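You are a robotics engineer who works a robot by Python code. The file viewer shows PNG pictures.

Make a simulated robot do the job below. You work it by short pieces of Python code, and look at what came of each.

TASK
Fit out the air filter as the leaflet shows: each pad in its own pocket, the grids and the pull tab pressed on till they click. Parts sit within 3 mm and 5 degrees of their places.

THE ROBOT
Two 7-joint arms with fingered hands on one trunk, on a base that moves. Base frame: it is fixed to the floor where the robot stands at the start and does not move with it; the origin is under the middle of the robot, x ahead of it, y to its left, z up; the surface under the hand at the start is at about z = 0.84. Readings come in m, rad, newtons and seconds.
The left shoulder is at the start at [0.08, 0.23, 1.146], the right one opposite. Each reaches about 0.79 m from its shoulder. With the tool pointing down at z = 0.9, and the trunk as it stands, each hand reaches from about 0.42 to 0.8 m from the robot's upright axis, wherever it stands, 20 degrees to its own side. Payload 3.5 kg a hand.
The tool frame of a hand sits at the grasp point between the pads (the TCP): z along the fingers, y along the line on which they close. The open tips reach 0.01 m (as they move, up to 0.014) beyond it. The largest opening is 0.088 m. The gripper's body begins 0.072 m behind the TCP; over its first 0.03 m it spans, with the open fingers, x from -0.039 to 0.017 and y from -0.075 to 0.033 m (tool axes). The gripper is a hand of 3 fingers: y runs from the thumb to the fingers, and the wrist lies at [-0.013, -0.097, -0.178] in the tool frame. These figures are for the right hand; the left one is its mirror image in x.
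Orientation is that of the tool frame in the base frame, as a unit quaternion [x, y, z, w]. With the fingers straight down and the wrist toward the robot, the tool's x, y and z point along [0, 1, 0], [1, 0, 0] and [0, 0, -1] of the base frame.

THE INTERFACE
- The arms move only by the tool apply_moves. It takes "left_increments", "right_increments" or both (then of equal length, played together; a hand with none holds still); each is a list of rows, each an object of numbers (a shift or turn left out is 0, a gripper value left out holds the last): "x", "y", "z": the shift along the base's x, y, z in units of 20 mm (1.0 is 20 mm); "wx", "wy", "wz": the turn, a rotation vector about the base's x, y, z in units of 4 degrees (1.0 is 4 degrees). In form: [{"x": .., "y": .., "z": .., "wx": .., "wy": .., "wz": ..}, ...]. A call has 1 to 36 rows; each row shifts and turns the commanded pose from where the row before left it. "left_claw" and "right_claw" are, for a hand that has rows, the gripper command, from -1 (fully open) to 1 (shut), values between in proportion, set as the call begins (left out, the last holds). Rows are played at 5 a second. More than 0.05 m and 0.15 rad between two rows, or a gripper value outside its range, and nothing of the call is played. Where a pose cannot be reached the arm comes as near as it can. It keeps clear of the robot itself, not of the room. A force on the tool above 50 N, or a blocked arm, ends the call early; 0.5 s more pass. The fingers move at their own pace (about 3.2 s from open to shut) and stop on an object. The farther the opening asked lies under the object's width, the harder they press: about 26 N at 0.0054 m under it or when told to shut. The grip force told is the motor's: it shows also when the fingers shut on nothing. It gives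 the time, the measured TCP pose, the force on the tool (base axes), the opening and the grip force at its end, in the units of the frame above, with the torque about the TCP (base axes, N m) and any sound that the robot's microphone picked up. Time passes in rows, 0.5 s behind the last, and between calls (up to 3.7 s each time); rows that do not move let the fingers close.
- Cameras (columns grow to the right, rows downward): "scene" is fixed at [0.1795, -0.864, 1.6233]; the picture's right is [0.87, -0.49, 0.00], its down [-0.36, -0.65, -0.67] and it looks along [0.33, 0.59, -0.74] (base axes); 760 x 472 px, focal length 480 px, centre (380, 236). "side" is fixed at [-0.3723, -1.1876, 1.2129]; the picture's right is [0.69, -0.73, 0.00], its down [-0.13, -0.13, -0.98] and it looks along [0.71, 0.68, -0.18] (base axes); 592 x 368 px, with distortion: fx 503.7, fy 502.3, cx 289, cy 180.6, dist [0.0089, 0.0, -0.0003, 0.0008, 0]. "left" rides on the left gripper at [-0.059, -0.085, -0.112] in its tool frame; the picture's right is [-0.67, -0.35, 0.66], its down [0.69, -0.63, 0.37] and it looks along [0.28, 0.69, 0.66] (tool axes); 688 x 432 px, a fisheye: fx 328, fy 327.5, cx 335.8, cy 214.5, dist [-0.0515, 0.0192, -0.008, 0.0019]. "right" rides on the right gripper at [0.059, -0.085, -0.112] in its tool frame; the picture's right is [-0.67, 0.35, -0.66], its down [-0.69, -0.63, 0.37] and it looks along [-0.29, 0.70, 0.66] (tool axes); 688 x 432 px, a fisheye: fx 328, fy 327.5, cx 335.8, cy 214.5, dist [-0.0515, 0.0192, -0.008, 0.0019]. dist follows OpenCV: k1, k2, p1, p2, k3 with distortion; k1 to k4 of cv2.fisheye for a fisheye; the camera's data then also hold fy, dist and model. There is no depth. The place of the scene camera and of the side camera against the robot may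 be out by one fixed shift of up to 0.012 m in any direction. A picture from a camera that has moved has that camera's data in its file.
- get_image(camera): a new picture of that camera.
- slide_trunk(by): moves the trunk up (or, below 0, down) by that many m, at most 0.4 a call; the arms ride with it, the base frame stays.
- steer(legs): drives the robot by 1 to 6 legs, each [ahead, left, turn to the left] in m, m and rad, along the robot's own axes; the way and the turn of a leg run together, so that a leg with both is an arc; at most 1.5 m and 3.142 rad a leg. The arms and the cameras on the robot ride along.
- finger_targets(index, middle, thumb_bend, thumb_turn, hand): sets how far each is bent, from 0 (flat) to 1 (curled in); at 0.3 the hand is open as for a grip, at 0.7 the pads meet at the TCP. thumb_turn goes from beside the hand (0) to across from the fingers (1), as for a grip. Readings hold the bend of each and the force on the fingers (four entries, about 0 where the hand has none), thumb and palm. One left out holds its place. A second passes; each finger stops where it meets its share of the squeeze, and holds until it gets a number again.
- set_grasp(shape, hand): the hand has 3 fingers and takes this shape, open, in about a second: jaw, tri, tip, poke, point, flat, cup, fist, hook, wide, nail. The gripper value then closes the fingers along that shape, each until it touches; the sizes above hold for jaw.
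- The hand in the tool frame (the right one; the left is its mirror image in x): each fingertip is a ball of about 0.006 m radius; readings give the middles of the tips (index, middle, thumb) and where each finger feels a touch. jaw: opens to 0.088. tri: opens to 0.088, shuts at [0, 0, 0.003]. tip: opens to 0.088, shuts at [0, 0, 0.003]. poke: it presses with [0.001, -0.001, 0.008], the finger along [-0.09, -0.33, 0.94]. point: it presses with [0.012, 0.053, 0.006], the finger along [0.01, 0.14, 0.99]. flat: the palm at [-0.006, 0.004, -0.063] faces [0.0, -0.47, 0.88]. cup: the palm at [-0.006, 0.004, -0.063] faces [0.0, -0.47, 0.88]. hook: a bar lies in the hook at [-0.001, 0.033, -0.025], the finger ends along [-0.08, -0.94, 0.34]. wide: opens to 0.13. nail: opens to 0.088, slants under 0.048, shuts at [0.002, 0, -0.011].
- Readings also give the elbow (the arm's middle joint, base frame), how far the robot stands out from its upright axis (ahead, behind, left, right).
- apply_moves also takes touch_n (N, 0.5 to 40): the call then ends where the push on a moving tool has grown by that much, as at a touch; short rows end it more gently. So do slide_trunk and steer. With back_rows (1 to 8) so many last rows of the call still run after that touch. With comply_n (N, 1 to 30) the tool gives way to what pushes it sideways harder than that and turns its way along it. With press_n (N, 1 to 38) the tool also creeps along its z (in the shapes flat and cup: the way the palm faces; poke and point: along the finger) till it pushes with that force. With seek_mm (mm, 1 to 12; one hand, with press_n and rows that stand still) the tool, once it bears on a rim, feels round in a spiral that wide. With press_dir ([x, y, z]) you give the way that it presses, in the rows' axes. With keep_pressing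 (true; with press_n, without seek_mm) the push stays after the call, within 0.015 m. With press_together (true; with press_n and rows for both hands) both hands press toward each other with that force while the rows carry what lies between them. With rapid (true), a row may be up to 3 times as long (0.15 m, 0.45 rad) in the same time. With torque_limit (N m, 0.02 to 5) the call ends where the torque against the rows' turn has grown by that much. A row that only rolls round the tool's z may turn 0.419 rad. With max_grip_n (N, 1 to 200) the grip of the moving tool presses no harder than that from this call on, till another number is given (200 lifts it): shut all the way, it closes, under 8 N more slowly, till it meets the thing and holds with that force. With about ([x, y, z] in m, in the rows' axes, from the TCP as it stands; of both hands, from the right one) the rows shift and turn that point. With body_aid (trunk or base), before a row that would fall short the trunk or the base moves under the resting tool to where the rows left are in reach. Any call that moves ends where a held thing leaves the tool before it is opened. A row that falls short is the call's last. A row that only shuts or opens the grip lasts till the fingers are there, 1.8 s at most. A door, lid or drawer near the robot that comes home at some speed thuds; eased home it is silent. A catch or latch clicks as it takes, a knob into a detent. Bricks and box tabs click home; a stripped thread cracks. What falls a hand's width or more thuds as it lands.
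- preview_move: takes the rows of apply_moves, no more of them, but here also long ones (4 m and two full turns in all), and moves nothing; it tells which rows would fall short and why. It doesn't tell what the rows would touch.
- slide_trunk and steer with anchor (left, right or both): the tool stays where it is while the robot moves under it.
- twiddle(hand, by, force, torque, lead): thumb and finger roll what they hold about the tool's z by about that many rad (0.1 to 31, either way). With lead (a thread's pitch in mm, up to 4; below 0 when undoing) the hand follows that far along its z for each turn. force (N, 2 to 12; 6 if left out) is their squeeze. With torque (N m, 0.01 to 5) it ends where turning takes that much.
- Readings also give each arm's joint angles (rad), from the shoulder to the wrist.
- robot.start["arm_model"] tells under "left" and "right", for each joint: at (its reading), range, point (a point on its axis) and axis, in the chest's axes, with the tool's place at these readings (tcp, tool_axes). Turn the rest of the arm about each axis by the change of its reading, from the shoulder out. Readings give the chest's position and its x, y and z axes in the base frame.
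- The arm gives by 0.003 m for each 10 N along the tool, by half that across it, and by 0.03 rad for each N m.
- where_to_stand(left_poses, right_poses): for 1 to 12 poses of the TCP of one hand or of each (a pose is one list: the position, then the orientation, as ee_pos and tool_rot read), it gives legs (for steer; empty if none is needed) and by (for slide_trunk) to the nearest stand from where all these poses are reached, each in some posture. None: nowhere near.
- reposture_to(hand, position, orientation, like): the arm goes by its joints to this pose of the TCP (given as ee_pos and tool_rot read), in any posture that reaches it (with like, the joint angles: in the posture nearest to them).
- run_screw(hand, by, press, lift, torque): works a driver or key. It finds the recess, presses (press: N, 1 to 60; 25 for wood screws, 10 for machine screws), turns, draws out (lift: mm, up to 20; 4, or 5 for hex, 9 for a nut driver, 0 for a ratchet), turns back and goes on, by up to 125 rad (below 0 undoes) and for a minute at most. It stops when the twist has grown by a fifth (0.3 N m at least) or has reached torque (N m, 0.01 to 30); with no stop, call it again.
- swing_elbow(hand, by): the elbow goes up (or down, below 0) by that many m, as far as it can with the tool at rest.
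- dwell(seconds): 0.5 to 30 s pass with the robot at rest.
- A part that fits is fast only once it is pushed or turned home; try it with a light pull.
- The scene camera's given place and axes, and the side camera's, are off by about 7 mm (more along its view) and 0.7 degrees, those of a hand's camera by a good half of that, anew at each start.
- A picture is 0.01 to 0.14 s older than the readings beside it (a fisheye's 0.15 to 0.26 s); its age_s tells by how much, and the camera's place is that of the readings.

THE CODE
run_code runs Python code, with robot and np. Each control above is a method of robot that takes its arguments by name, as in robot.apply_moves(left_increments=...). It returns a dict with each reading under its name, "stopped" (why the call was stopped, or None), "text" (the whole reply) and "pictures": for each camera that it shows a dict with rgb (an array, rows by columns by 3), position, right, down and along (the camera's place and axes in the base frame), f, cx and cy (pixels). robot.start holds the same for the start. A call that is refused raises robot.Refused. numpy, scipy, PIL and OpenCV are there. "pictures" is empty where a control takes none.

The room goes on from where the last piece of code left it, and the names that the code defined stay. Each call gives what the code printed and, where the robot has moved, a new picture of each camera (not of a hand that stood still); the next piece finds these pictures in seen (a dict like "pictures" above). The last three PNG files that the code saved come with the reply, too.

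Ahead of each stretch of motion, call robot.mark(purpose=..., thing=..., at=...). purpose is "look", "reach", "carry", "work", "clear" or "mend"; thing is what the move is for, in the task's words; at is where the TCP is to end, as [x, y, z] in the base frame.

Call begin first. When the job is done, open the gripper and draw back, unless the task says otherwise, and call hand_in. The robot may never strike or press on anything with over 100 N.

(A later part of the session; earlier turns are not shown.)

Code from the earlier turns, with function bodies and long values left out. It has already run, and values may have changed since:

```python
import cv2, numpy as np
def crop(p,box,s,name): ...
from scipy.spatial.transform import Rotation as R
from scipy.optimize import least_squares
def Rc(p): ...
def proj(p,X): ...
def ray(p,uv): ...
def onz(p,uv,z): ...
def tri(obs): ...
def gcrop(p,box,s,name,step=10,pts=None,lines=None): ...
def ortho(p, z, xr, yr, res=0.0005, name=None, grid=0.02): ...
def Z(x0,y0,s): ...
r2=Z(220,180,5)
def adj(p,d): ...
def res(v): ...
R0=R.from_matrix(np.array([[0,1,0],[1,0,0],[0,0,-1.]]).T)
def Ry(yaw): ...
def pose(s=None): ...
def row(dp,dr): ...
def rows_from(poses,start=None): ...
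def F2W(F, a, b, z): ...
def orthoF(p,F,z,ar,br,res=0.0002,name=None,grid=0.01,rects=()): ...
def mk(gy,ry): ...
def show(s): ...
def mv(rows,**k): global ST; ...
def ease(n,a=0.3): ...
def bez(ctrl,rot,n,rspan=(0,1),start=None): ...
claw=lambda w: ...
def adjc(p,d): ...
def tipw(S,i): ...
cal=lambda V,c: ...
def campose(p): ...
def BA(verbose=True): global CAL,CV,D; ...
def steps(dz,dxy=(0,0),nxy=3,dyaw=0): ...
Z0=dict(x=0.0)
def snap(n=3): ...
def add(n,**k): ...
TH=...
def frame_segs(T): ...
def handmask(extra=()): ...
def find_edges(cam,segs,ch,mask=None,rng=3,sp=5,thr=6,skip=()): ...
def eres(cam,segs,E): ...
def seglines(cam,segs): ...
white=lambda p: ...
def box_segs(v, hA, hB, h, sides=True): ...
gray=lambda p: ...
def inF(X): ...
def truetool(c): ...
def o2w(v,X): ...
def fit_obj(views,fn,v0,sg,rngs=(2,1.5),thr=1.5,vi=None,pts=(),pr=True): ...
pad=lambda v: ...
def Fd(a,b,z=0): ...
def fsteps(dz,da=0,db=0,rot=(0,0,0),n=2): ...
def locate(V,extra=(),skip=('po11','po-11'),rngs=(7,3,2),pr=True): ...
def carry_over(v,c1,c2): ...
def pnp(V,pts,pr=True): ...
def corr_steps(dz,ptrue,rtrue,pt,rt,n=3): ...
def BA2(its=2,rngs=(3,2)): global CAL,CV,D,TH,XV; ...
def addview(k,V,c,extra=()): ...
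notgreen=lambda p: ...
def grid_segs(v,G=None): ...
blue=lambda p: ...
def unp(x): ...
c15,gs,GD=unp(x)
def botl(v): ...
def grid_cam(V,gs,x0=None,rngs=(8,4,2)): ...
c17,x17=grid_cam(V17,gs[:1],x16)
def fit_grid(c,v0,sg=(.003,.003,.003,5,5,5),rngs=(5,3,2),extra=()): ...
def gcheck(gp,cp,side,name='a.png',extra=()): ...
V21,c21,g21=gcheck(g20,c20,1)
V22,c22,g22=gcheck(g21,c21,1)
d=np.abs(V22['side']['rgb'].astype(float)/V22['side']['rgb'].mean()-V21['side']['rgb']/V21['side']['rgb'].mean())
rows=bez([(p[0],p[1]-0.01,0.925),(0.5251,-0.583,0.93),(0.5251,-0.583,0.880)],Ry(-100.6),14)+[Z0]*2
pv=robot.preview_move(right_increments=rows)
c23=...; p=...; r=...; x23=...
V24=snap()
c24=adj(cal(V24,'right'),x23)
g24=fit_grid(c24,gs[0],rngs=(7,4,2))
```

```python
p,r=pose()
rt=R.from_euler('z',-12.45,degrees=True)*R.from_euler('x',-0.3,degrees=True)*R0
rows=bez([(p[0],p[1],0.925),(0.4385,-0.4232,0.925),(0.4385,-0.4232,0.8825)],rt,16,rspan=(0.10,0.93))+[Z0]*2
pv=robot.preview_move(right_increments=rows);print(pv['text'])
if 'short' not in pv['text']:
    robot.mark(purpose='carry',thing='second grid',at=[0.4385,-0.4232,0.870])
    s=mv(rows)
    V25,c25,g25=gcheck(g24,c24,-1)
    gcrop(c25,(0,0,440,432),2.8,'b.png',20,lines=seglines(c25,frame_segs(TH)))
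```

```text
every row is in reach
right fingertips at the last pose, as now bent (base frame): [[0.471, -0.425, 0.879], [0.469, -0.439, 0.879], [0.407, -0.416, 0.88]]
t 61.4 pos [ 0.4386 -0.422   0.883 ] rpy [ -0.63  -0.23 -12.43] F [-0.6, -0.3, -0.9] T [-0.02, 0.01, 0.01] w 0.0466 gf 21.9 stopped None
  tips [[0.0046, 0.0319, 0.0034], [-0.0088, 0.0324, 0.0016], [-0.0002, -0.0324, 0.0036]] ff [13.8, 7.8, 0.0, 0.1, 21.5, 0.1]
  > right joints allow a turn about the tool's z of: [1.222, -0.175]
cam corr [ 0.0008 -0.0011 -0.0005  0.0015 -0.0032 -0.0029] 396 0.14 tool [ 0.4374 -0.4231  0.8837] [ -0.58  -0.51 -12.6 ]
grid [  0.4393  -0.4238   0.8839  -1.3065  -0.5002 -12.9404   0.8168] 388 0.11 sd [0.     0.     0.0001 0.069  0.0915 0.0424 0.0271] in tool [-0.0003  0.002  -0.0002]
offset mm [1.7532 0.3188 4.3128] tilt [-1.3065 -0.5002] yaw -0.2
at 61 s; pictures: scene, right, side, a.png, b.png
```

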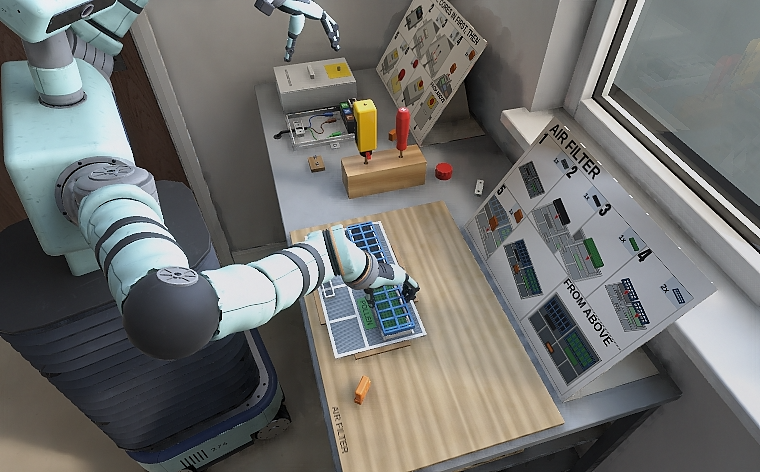

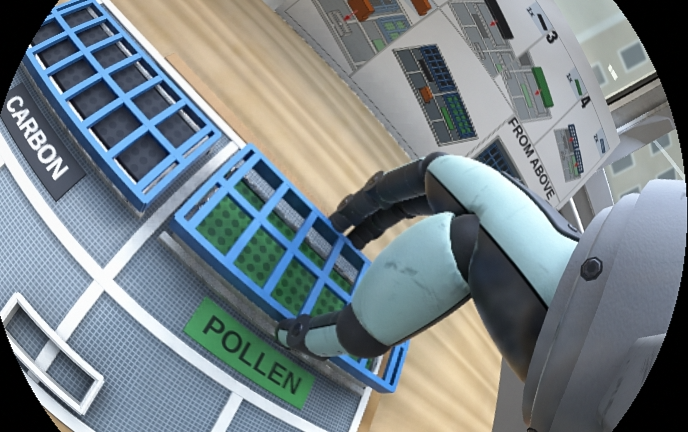

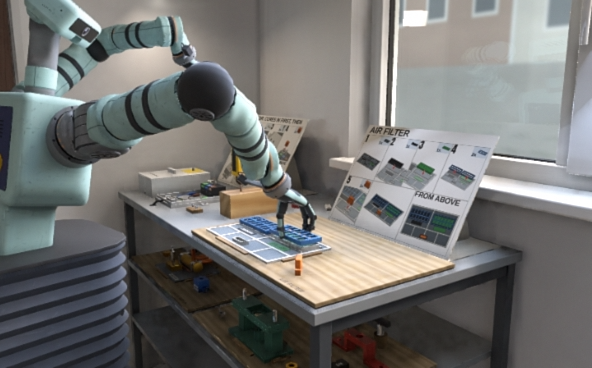

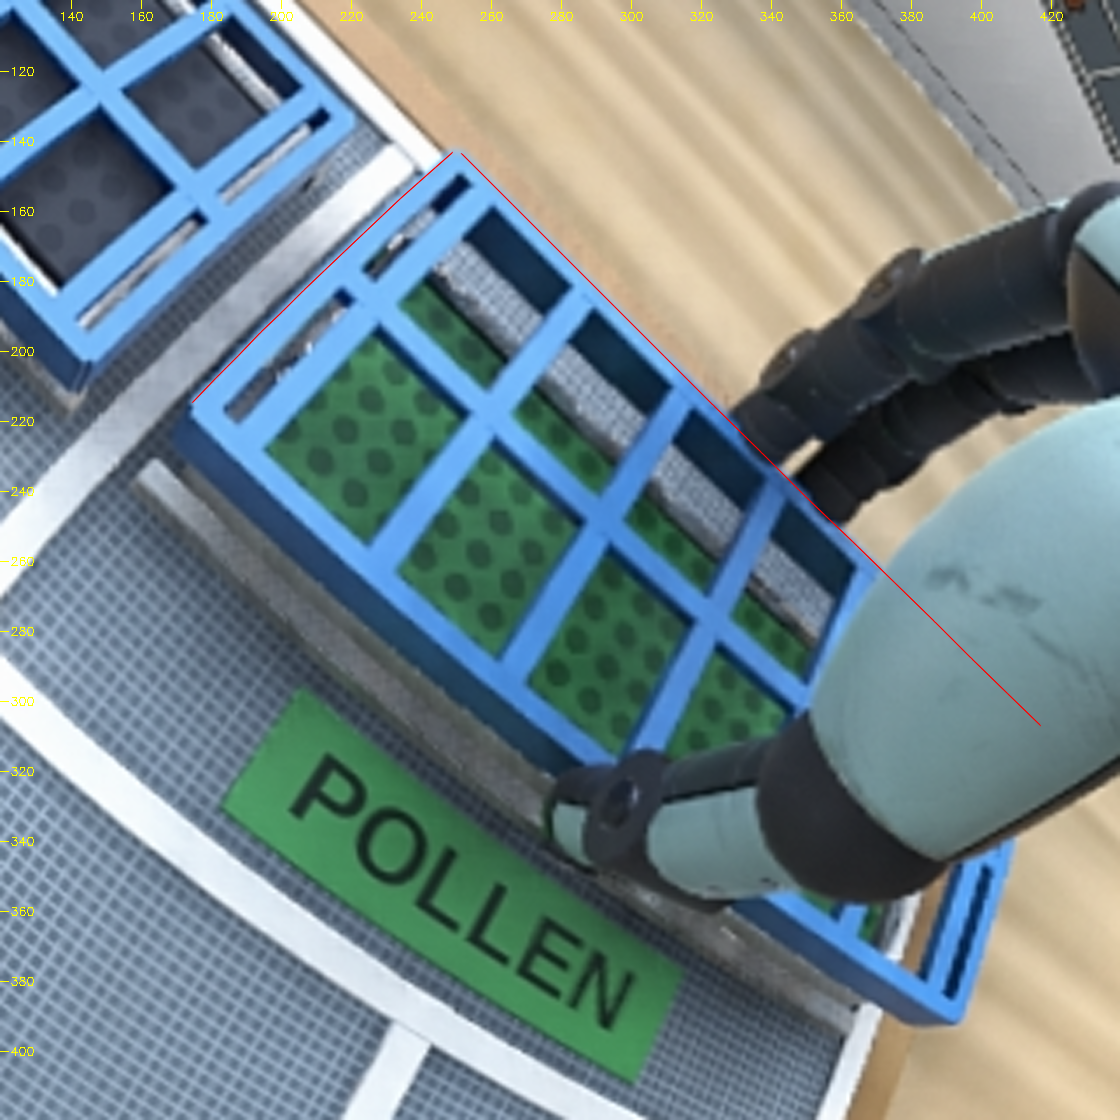

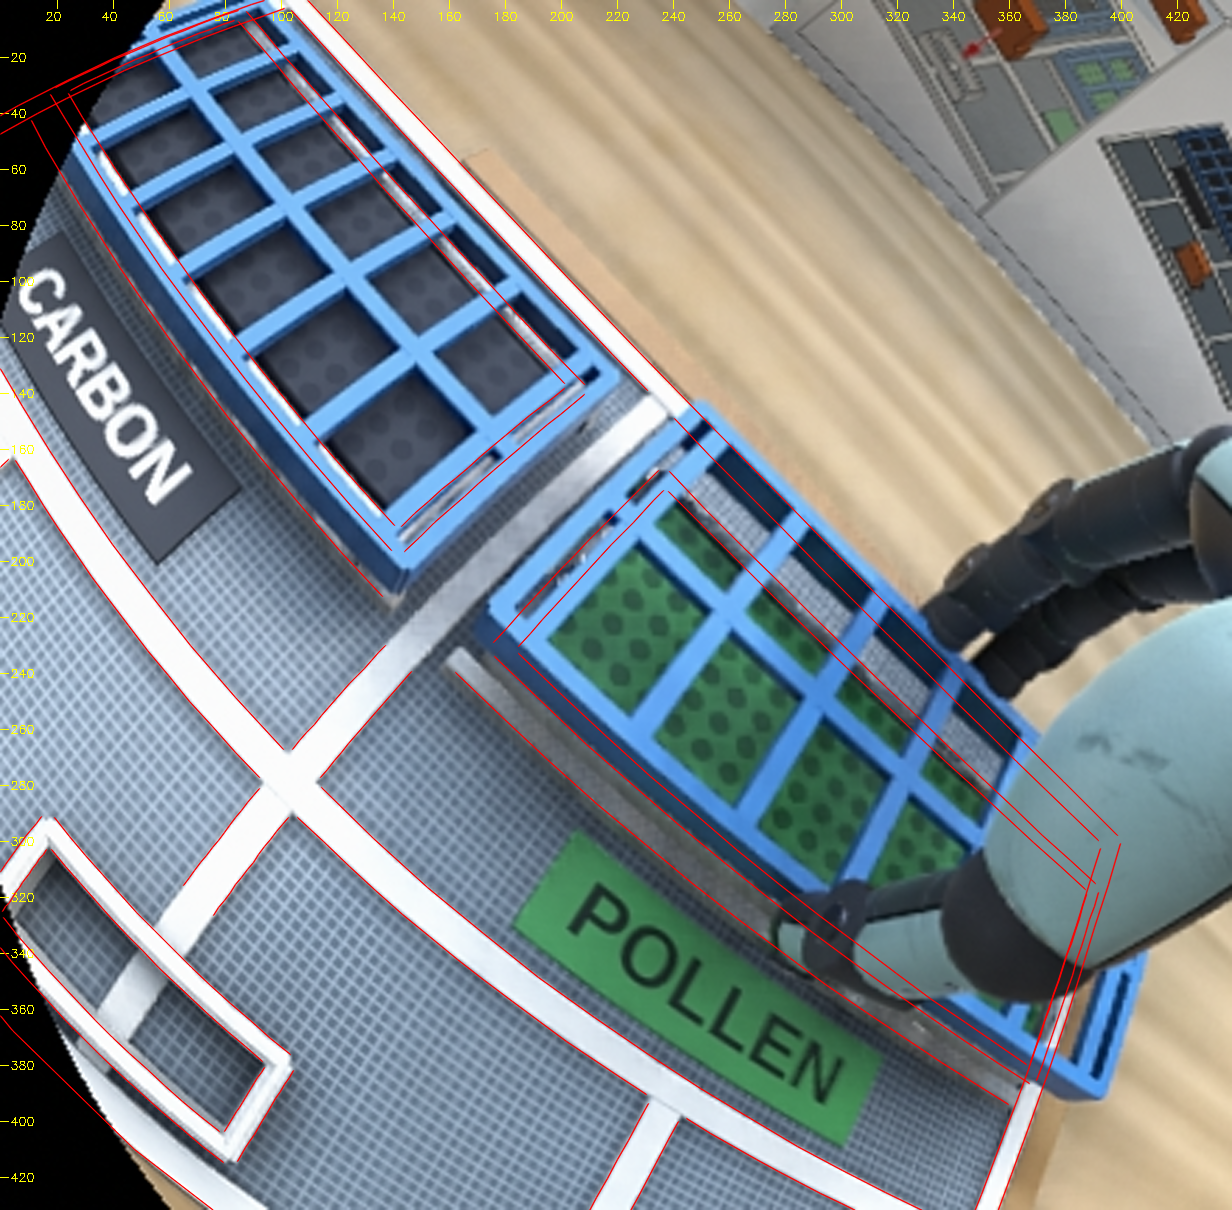

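```python
gA_=fit_grid(c25,g22);print('first grid',1000*(inF(gA_)-[TH['ac'],TH['bc'],TH['zp']+0.0102]),gA_[3:5],gA_[5]-TH['yaw'])
s=mv(fsteps([-1.2,-1.3],-1.5,-0.3,(1.1,0.4,0.2))+[Z0]*2,touch_n=4)
V26,c26,g26=gcheck(g25,c25,-1)
```

```text
grid [  0.4706  -0.2798   0.8727  -0.0293  -0.1878 -12.1749   0.5536] 496 0.07 sd [0.0001 0.     0.0001 0.0591 0.068  0.0414 0.0217] in tool [0.1472 0.0011 0.0095]
first grid [ 0.5967  0.3429 -6.8633] [-0.0293 -0.1878] 0.5631667888957015
t 62.4 pos [ 0.4364 -0.422   0.88  ] rpy [  0.45   0.37 -12.34] F [0.5, 0.0, 0.0] T [0.01, -0.01, -0.02] w 0.0466 gf 21.8 stopped None
  tips [[0.0046, 0.0319, 0.0034], [-0.0088, 0.0324, 0.0016], [-0.0002, -0.0324, 0.0036]] ff [13.8, 7.7, 0.1, 0.0, 21.6, 0.0]
  > right joints allow a turn about the tool's z of: [1.222, -0.175]
cam corr [ 0.0009  0.0003  0.0017  0.0012 -0.002  -0.0031] 394 0.13 tool [ 0.4355 -0.4234  0.8812] [  0.6    0.21 -12.62]
grid [  0.4373  -0.4241   0.8814  -0.0803   0.5546 -12.8619   0.8396] 388 0.11 sd [0.     0.     0.0001 0.0687 0.1005 0.0424 0.0274] in tool [-0.0003  0.002  -0.0002]
offset mm [-0.0946 -0.4178  1.8162] tilt [-0.0803  0.5546] yaw -0.12
at 62 s; pictures: scene, side, a.png
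```

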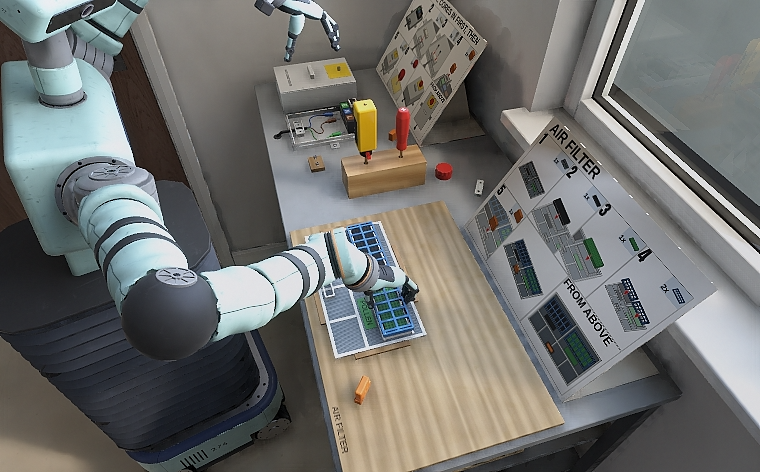

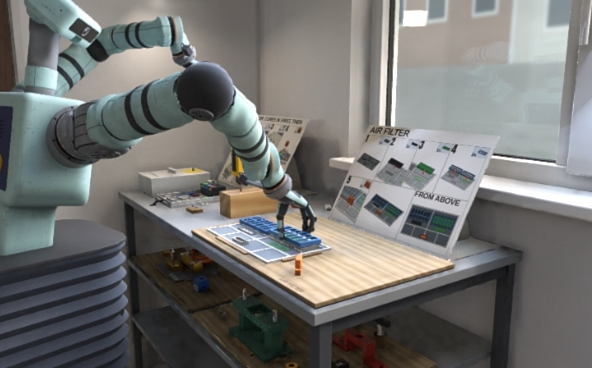

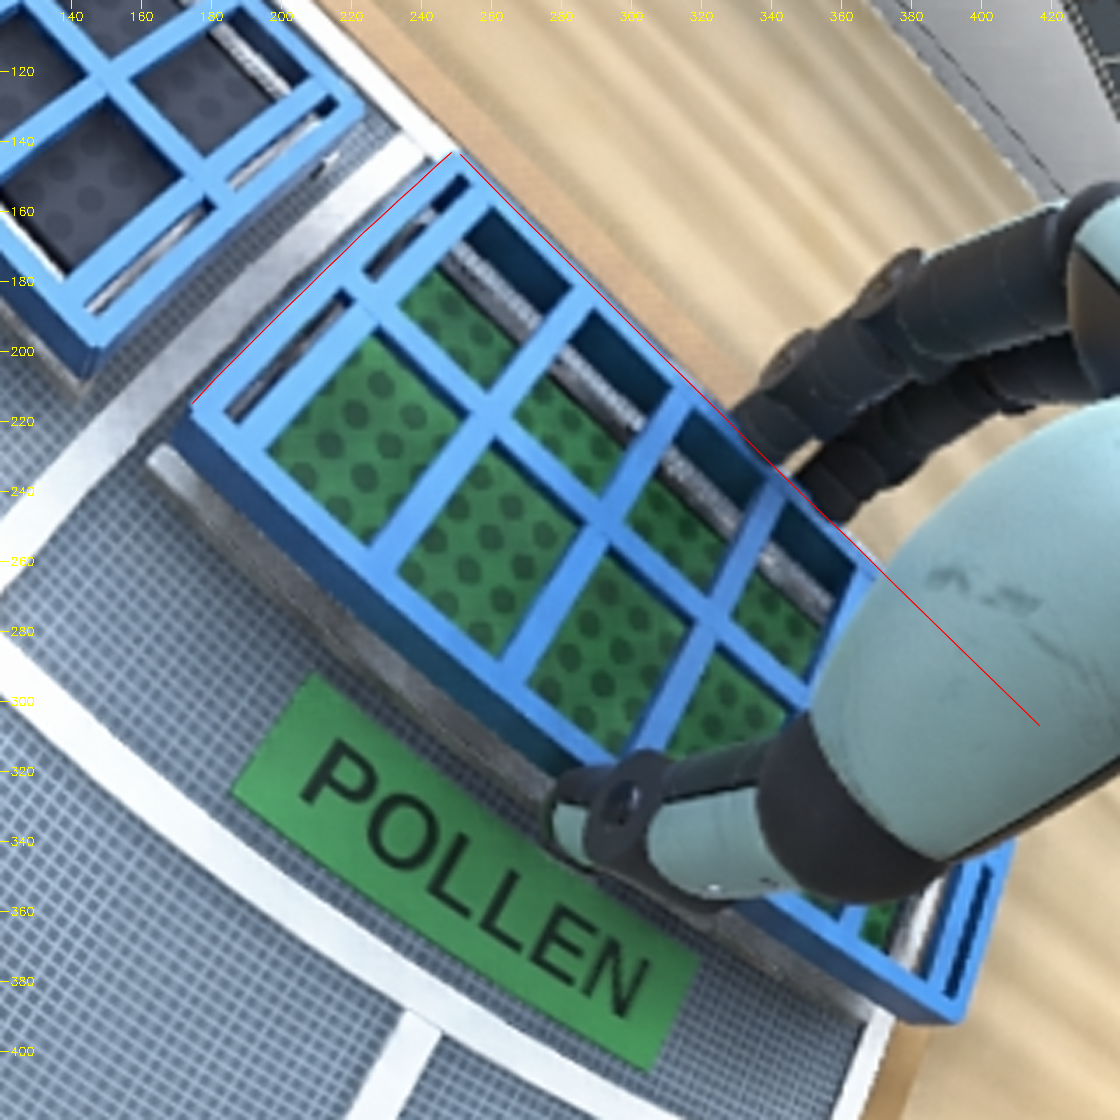

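```python
robot.mark(purpose='work',thing='second grid',at=[0.4366,-0.422,0.869])
s=mv(fsteps([-0.5]+[-1]*13,0.2,0.3,(0,0,0),n=1)+[Z0]*2,touch_n=12)
V27,c27,g27=gcheck(g26,c26,-1)
```

```text
t 65.8 pos [ 0.4375 -0.4236  0.8701] rpy [  0.39   0.12 -12.5 ] F [1.3, -1.2, 10.2] T [0.0, -0.03, -0.02] w 0.0469 gf 22.3 stopped None
  tips [[0.0046, 0.0319, 0.0034], [-0.0088, 0.0324, 0.0016], [-0.0002, -0.0324, 0.0036]] ff [14.5, 8.6, 0.0, 0.1, 22.0, 0.1]
  > right joints allow a turn about the tool's z of: [1.222, -0.175]
  > heard: snap
cam corr [ 0.0002 -0.0006  0.0006  0.0011 -0.0008 -0.0021] 378 0.12 tool [ 0.4362 -0.4227  0.8718] [  0.6    0.02 -12.62]
grid [  0.438   -0.4238   0.873   -0.1883   0.2101 -12.731    0.772 ] 360 0.08 sd [0.0001 0.     0.0001 0.0618 0.0959 0.0408 0.0296] in tool [-0.0007  0.002  -0.0012]
offset mm [ 0.507   0.044  -6.5685] tilt [-0.1883  0.2101] yaw 0.01
at 66 s; pictures: scene, right, side, a.png
```

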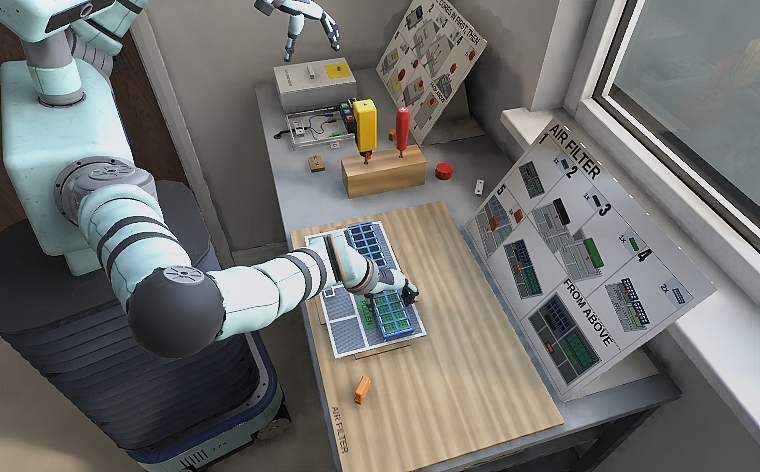

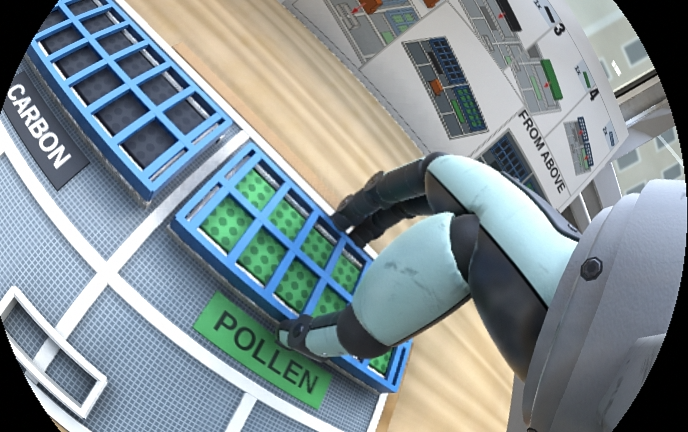

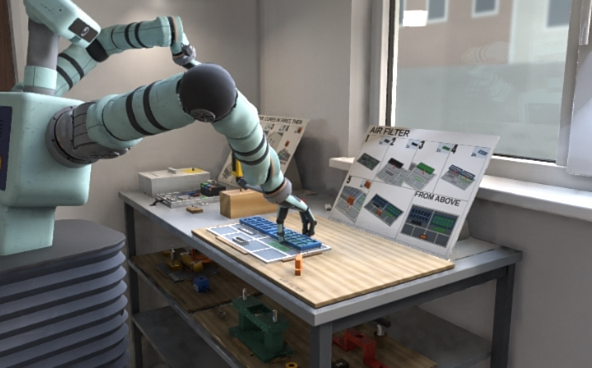

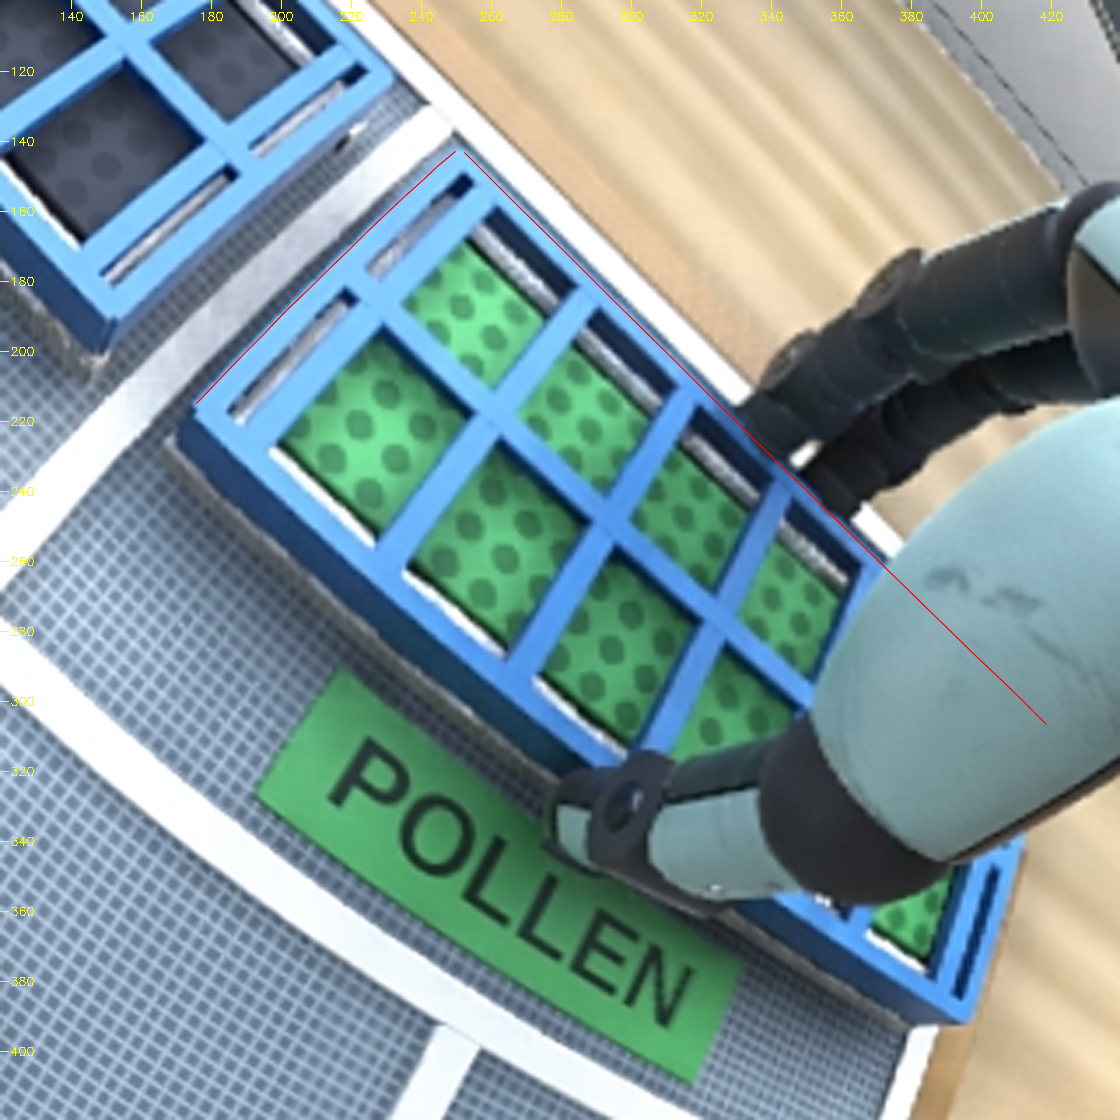

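```python
s=mv(fsteps([2.5,2.5,1.2,0.8])+[Z0]*2)
V28,c28,g28=gcheck(g27,c27,-1)
d=np.abs(V28['side']['rgb'].astype(float)/V28['side']['rgb'].mean()-V27['side']['rgb']/V27['side']['rgb'].mean())
gcrop(np.clip(d*400,0,255).astype(np.uint8),(190,190,350,280),6,'a.png',0)
VV=snap(8)
gcrop(VV['scene'],(345,368,381,410),22,'b.png',5)
gcrop(VV['side'],(283,248,313,280),28,'c.png',5)
```

```text
t 67.3 pos [ 0.4368 -0.424   0.872 ] rpy [  0.61   0.39 -12.5 ] F [-0.5, -0.6, -0.4] T [-0.04, -0.01, 0.03] w 0.0469 gf 21.7 stopped None
  tips [[0.0046, 0.0319, 0.0034], [-0.0088, 0.0324, 0.0016], [-0.0002, -0.0324, 0.0036]] ff [14.2, 8.1, 0.1, 0.0, 22.2, 0.1]
  > right joints allow a turn about the tool's z of: [1.222, -0.175]
cam corr [ 0.0006 -0.0005  0.0007  0.0068 -0.0042 -0.0027] 380 0.13 tool [ 0.4362 -0.4229  0.873 ] [  0.89   0.17 -12.5 ]
grid [  0.438   -0.4237   0.8732  -0.1722   0.1299 -12.6732   0.714 ] 363 0.11 sd [0.0001 0.     0.0001 0.0711 0.0981 0.0442 0.0291] in tool [-0.0004  0.0018 -0.0002]
offset mm [ 0.4654  0.1085 -6.3689] tilt [-0.1722  0.1299] yaw 0.06
at 67 s; pictures: scene, side, a.png, b.png, c.png
```

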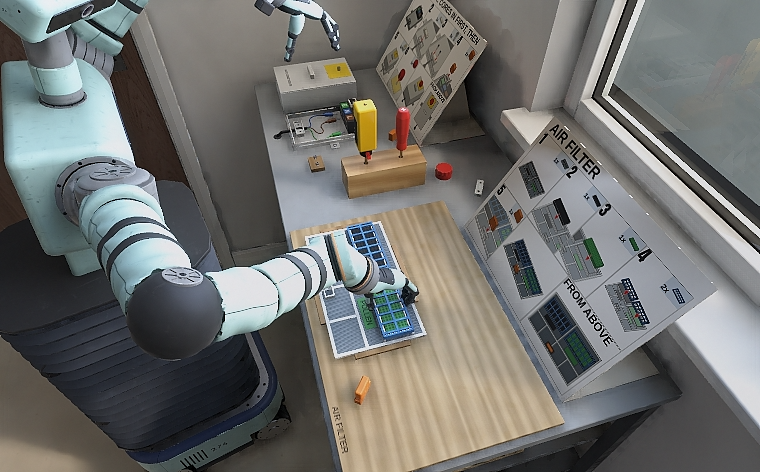

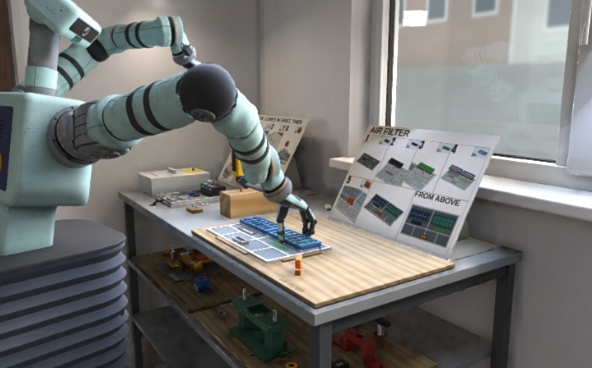

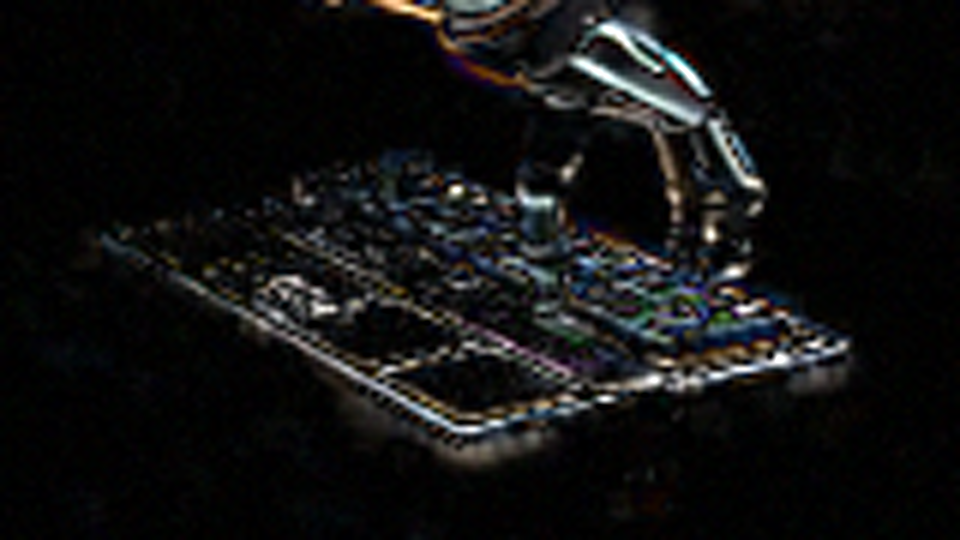

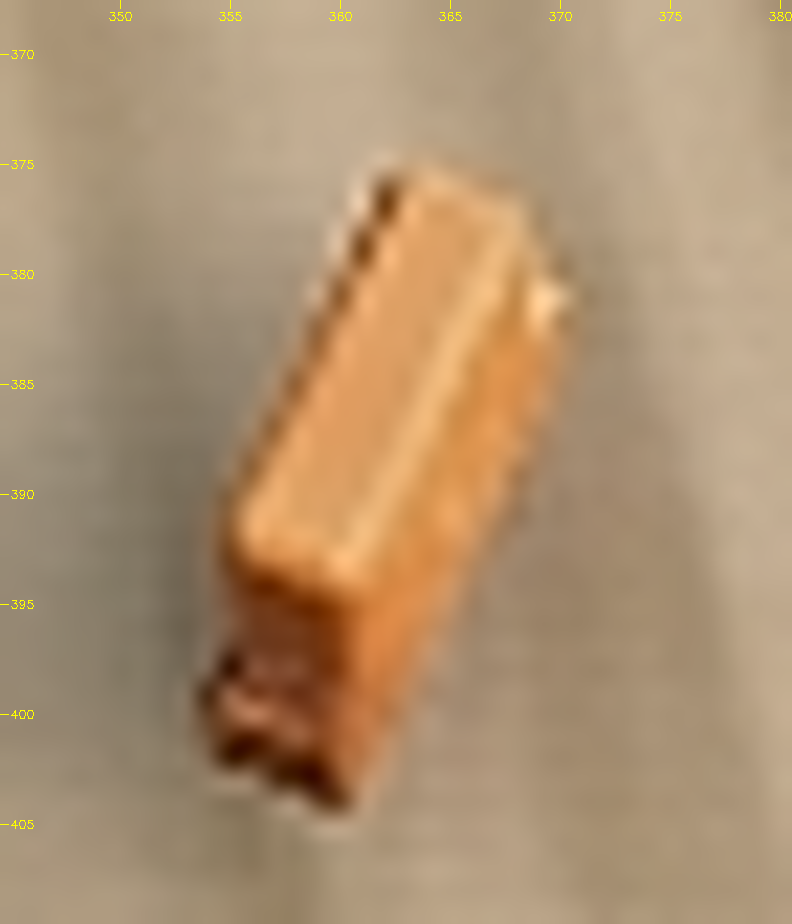

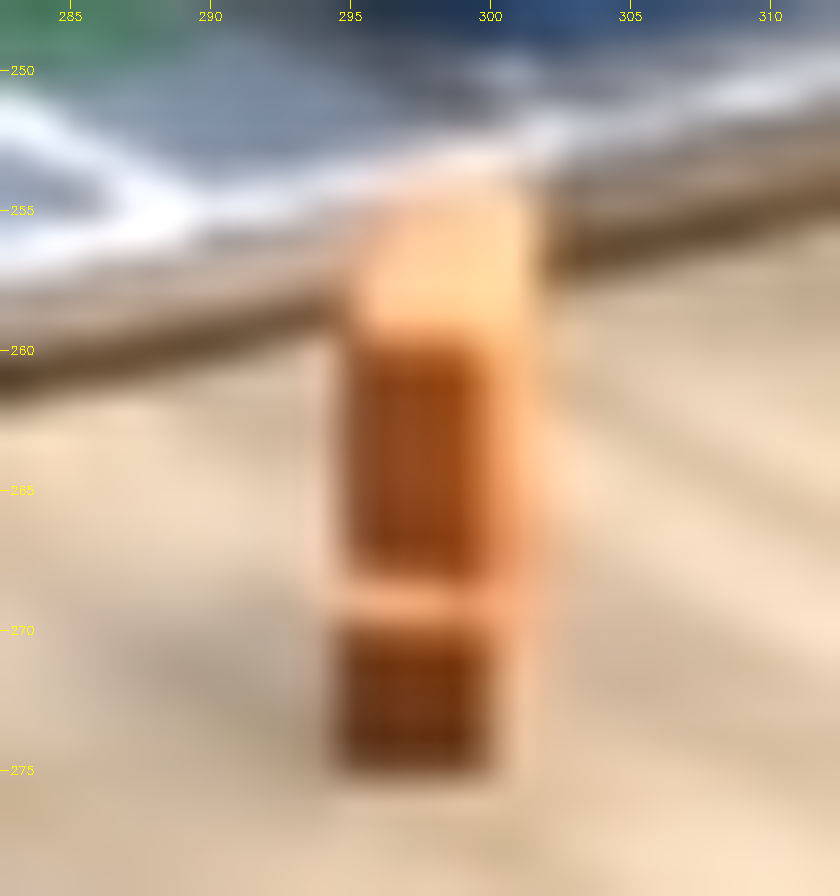

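```python
sc=cal(VV,'scene');sd=cal(VV,'side');zs=Z(345,368,22);zd=Z(283,248,28);zh=Z(445,385,14)
def tp(x):
    tA,tB,h1,H=x[6:10]
    return [(sd,(-tA,-tB,0),zd(330,785)),(sd,(tA,-tB,0),zd(497,785)),(sd,(-tA,-tB,h1),zd(330,620)),(sd,(0,-tB+.003,H),zd(420,335)),
    (sc,(tA,-tB,0),zs(345,818)),(sc,(-tA,-tB,0),zs(213,768)),(sc,(0,0,H),zs(378,380)),(sc,(tA,tB,h1),zs(568,292)),
    (c23,(tA,tB,0),zh(195,510)),(c23,(-tA,tB,0),zh(230,645)),(c23,(tA,-tB,0),zh(440,205)),(c23,(tA,-tB,h1),zh(585,198)),(c23,(tA,tB,h1),zh(350,500)),(c23,(0,0,H),zh(772,390)),
    (CV['right'],(-tA,tB,0),r2(126,830)),(CV['right'],(-tA,-tB,0),r2(147,1000))]
x0=np.array([0.318,-0.55,0.854,0,0,-52,.006,.02,.012,.034,0,0]);sg=np.array([.01,.01,.001,.01,.01,10,.002,.002,.003,.005,2,2])
f=lambda x:np.concatenate([(proj(c,o2w(x,X))[0]-uv+(x[10:12] if c is c23 else 0))/.4 for c,X,uv in tp(x)]+[(x-x0)/sg])
TB=least_squares(f,x0,x_scale='jac').x;print(TB,np.round(f(TB)[:32]*.4,1))
sock=F2W((TH['x'],TH['y'],TH['yaw']),TH['sa'],0,TH['zt']);print(sock)
def tilted(yaw,pitch): return R.from_euler('z',yaw,degrees=True)*R.from_euler('y',pitch,degrees=True)*R0
for pit in(0,10,20):
    ty=TB[5]
    pv=robot.preview_move(right_increments=rows_from([((0.437,-0.424,0.91),Ry(-12.5)),((TB[0],TB[1],0.91),tilted(ty,pit)),((TB[0],TB[1],0.88),tilted(ty,pit)),((TB[0],TB[1],0.92),tilted(ty,pit)),((sock[0],sock[1],0.915),tilted(-12.7,pit)),((sock[0],sock[1],0.90),tilted(-12.7,pit)),((sock[0],sock[1],0.88),tilted(-12.7,pit))]))
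    print(pit,pv['text'])
```

```text
[  0.3173  -0.5488   0.8548  -0.0001  -0.0002 -52.3038   0.0057   0.0197   0.011    0.0308  -1.5151   1.3792] [ 0.4 -0.3  0.3 -0.1  0.4  0.3  0.2  0.3 -0.1  0.2 -0.3 -0.2 -0.1 -0.1 -0.4  0.2 -0.  -0.2 -0.2  0.3  0.1  0.6  0.  -0.1  0.2 -0.1  0.1 -0.5 -0.3 -0.3  0.
 -0. ]
[ 0.3557 -0.3297  0.8599]
0 right hand would fall short: row 5, 6 (row 5: joint 1, 4 at its end (1 is at the shoulder); short by 0.034 m and 0.105 rad; another posture of the arm reaches the last pose; with body_aid the robot looks for a place from which the rows are in reach)
right fingertips at the last pose, as now bent (base frame): [[0.388, -0.33, 0.878], [0.385, -0.344, 0.878], [0.325, -0.322, 0.878]]
10 every row is in reach
right fingertips at the last pose, as now bent (base frame): [[0.387, -0.33, 0.872], [0.384, -0.344, 0.872], [0.325, -0.322, 0.883]]
20 every row is in reach
right fingertips at the last pose, as now bent (base frame): [[0.385, -0.33, 0.867], [0.382, -0.343, 0.867], [0.326, -0.322, 0.889]]
at 67 s; pictures: scene, side
```

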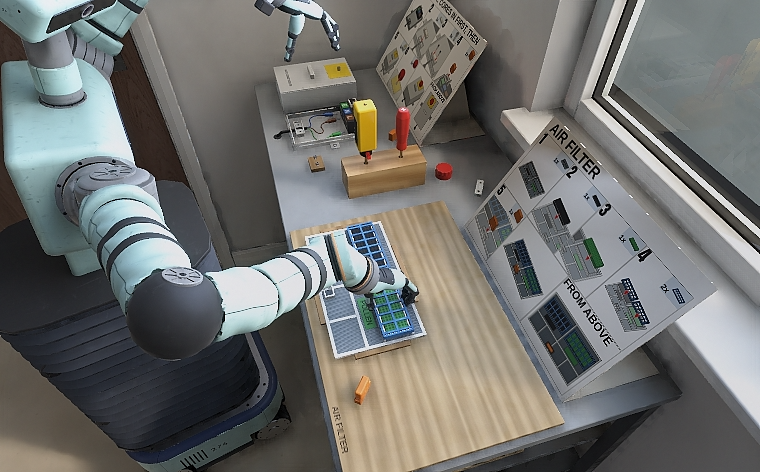

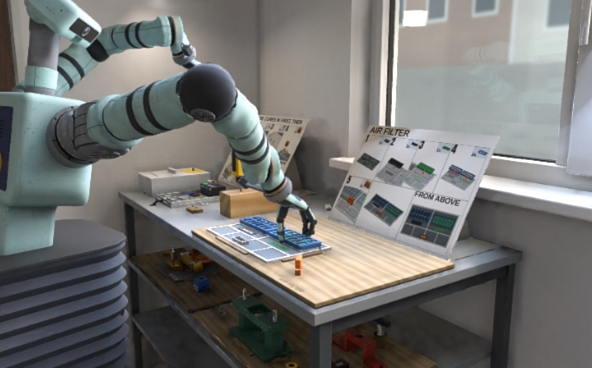

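```python
robot.mark(purpose='clear',thing='second grid',at=[0.437,-0.424,0.99])
s=mv(steps([-1.3,0,0]),right_claw=claw(0.068))
assert s['right_grip_width']>0.06 and max(s['right_finger forces'])<1
ST=robot.slide_trunk(by=0.12);show(ST);print(ST['chest position'],ST['left_ee_pos'],ST['right_joint angles'])
ty=TB[5]
pv=robot.preview_move(right_increments=rows_from([((TB[0],TB[1],0.91),Ry(ty)),((TB[0],TB[1],0.88),Ry(ty)),((TB[0],TB[1],0.92),Ry(ty)),((sock[0],sock[1],0.915),Ry(-12.7)),((sock[0],sock[1],0.90),Ry(-12.7)),((sock[0],sock[1],0.88),Ry(-12.7)),((sock[0]-0.02,sock[1],0.88),Ry(-12.7))]))
print(pv['text'])
```

```text
t 68.3 pos [ 0.4363 -0.4236  0.8718] rpy [  0.61   0.39 -12.43] F [0.3, 0.0, 0.3] T [-0.02, 0.0, 0.02] w 0.0699 gf 0.1 stopped None
  tips [[0.0055, 0.0408, 0.0029], [-0.0082, 0.0409, 0.0034], [0.0002, -0.0413, 0.0027]] ff [0.1, 0.0, 0.0, 0.0, 0.1, 0.0]
  > right joints allow a turn about the tool's z of: [1.222, -0.175]
t 70.3 pos [ 0.4379 -0.4225  0.9905] rpy [  0.61   0.39 -12.09] F [-0.1, -0.5, -0.2] T [-0.01, -0.02, 0.0] w 0.0693 gf 0.0 stopped None
  tips [[0.0052, 0.0399, 0.0023], [-0.0083, 0.0394, 0.0029], [0.0002, -0.0413, 0.0027]] ff [0.1, 0.0, 0.1, 0.0, 0.0, 0.0]
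[-0.0118, -0.0025, 1.2444] [0.4889, -0.0295, 1.2973] [0.906, 1.716, -1.239, 2.047, 1.119, -0.862, 1.429]
every row is in reach
right fingertips at the last pose, as now bent (base frame): [[0.375, -0.334, 0.878], [0.372, -0.348, 0.878], [0.295, -0.321, 0.878]]
at 70 s; pictures: scene, right, left, side
```

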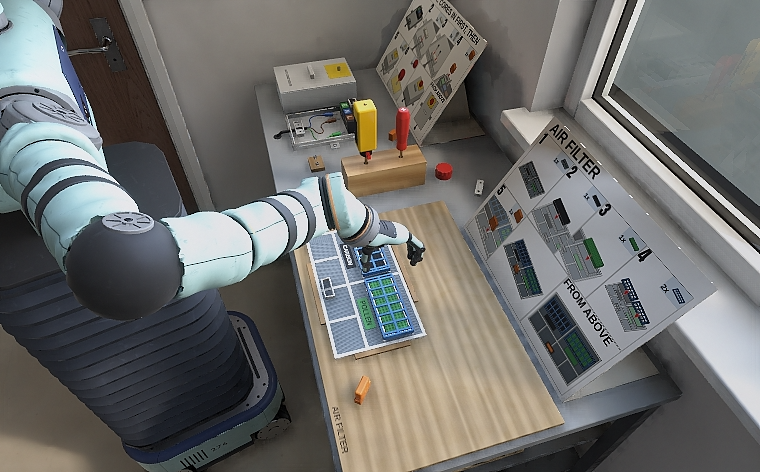

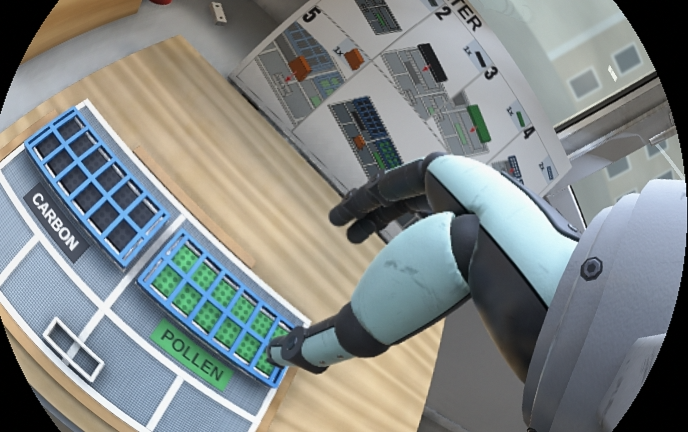

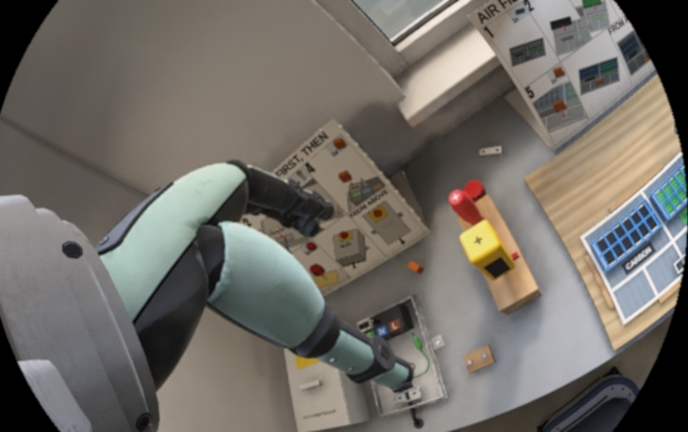

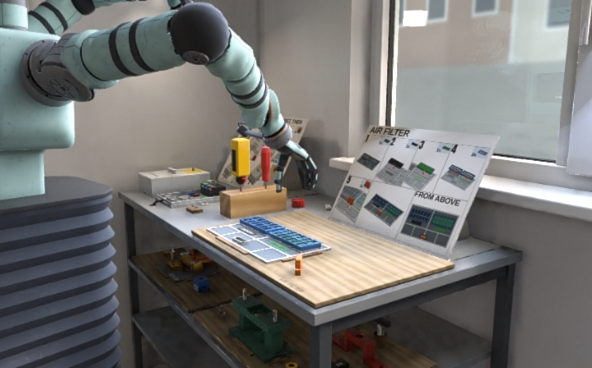

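```python
V29=snap()
robot.mark(purpose='reach',thing='pull tab',at=[0.318,-0.5505,0.880])
s=mv(bez([(0.318,-0.5505,0.96),(0.318,-0.5505,0.899)],Ry(ty),10)+[Z0]*2,right_claw=claw(0.034))
V30=snap();c30=cal(V30,'right')
def tab_lines(c,x):
    tA,tB,h1,H=x[6:10];L=[]
    for a,b,z in((tA,tB,0),(tA,tB,h1),(tA,tB-.003,H)):
        L.append(proj(c,o2w(x,[(a,b,z),(-a,b,z),(-a,-b,z),(a,-b,z),(a,b,z)])))
    return L
gcrop(c30,(200,230,360,370),8,'a.png',10,lines=tab_lines(c30,TB))
```

```text
t 72.9 pos [ 0.3164 -0.5501  0.9003] rpy [  0.     0.   -52.55] F [0.7, 0.5, -0.8] T [0.03, -0.03, 0.01] w 0.0346 gf 0.1 stopped None
  tips [[0.0051, 0.0231, 0.002], [-0.0094, 0.0224, 0.0031], [0.0, -0.0238, 0.0015]] ff [0.0, 0.0, 0.0, 0.1, 0.0, 0.1]
  > right joints allow a turn about the tool's z of: [0.873, -0.698]
at 73 s; pictures: scene, right, side, a.png
```

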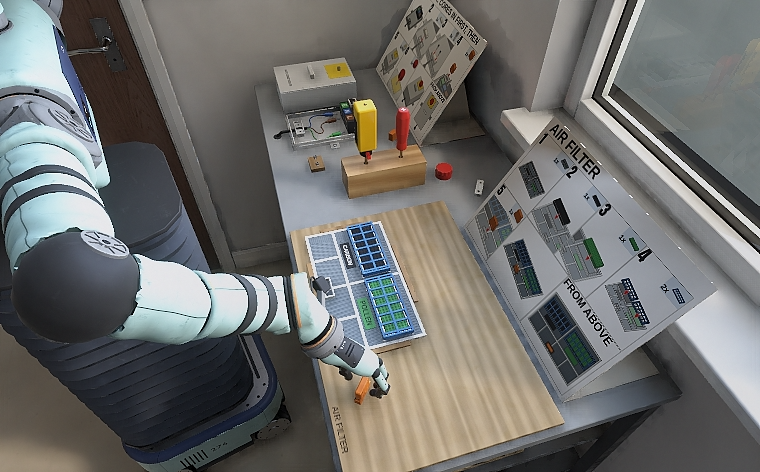

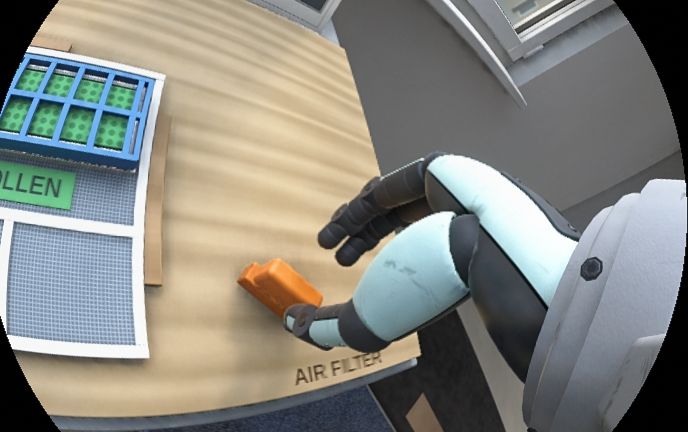

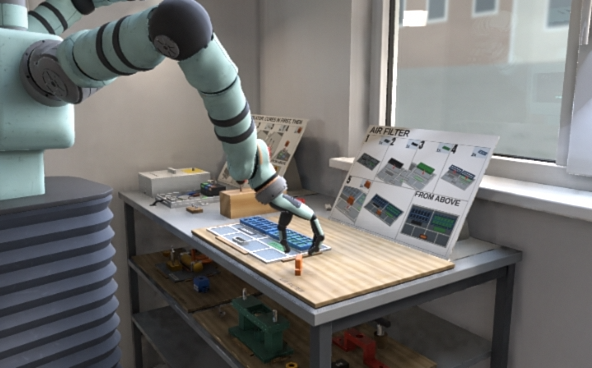

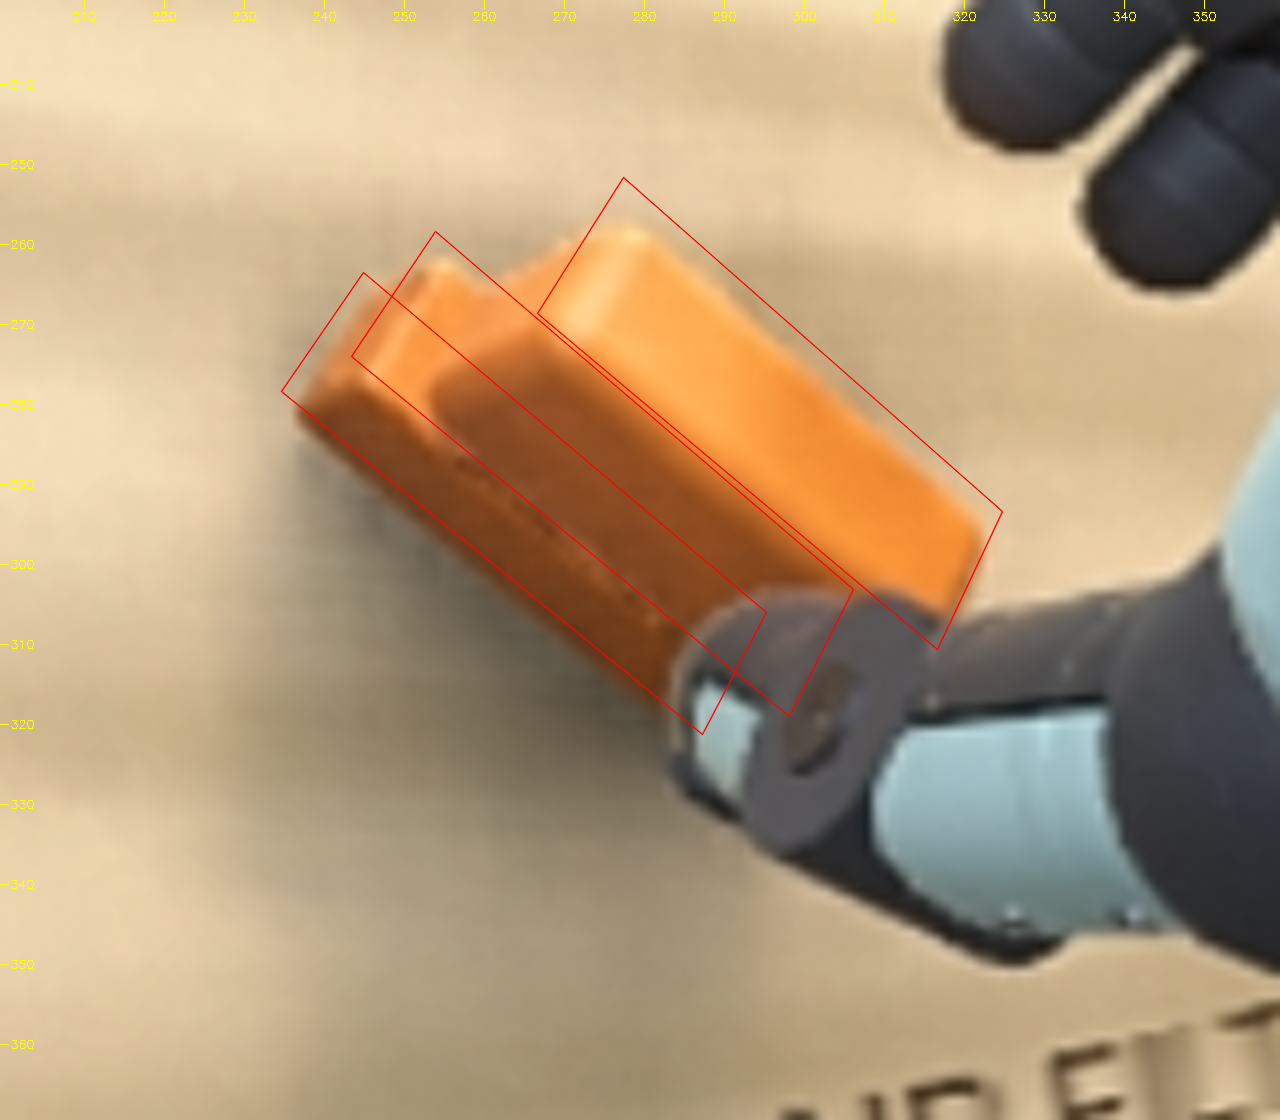

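```python
c30=locate(V30,skip=('p','led'))
from matplotlib.path import Path as _P
```

```text
cam corr [ 0.0018  0.0015  0.0015  0.0021 -0.0053  0.0013] 242 0.14 tool [ 0.3173 -0.5496  0.9015] [  0.24  -0.2  -52.43]
Traceback (most recent call last):
  File "code59", line 3, in <module>
    from matplotlib.path import Path as _P
ModuleNotFoundError: No module named 'matplotlib'
at 73 s; pictures: none, as the robot has not moved
```

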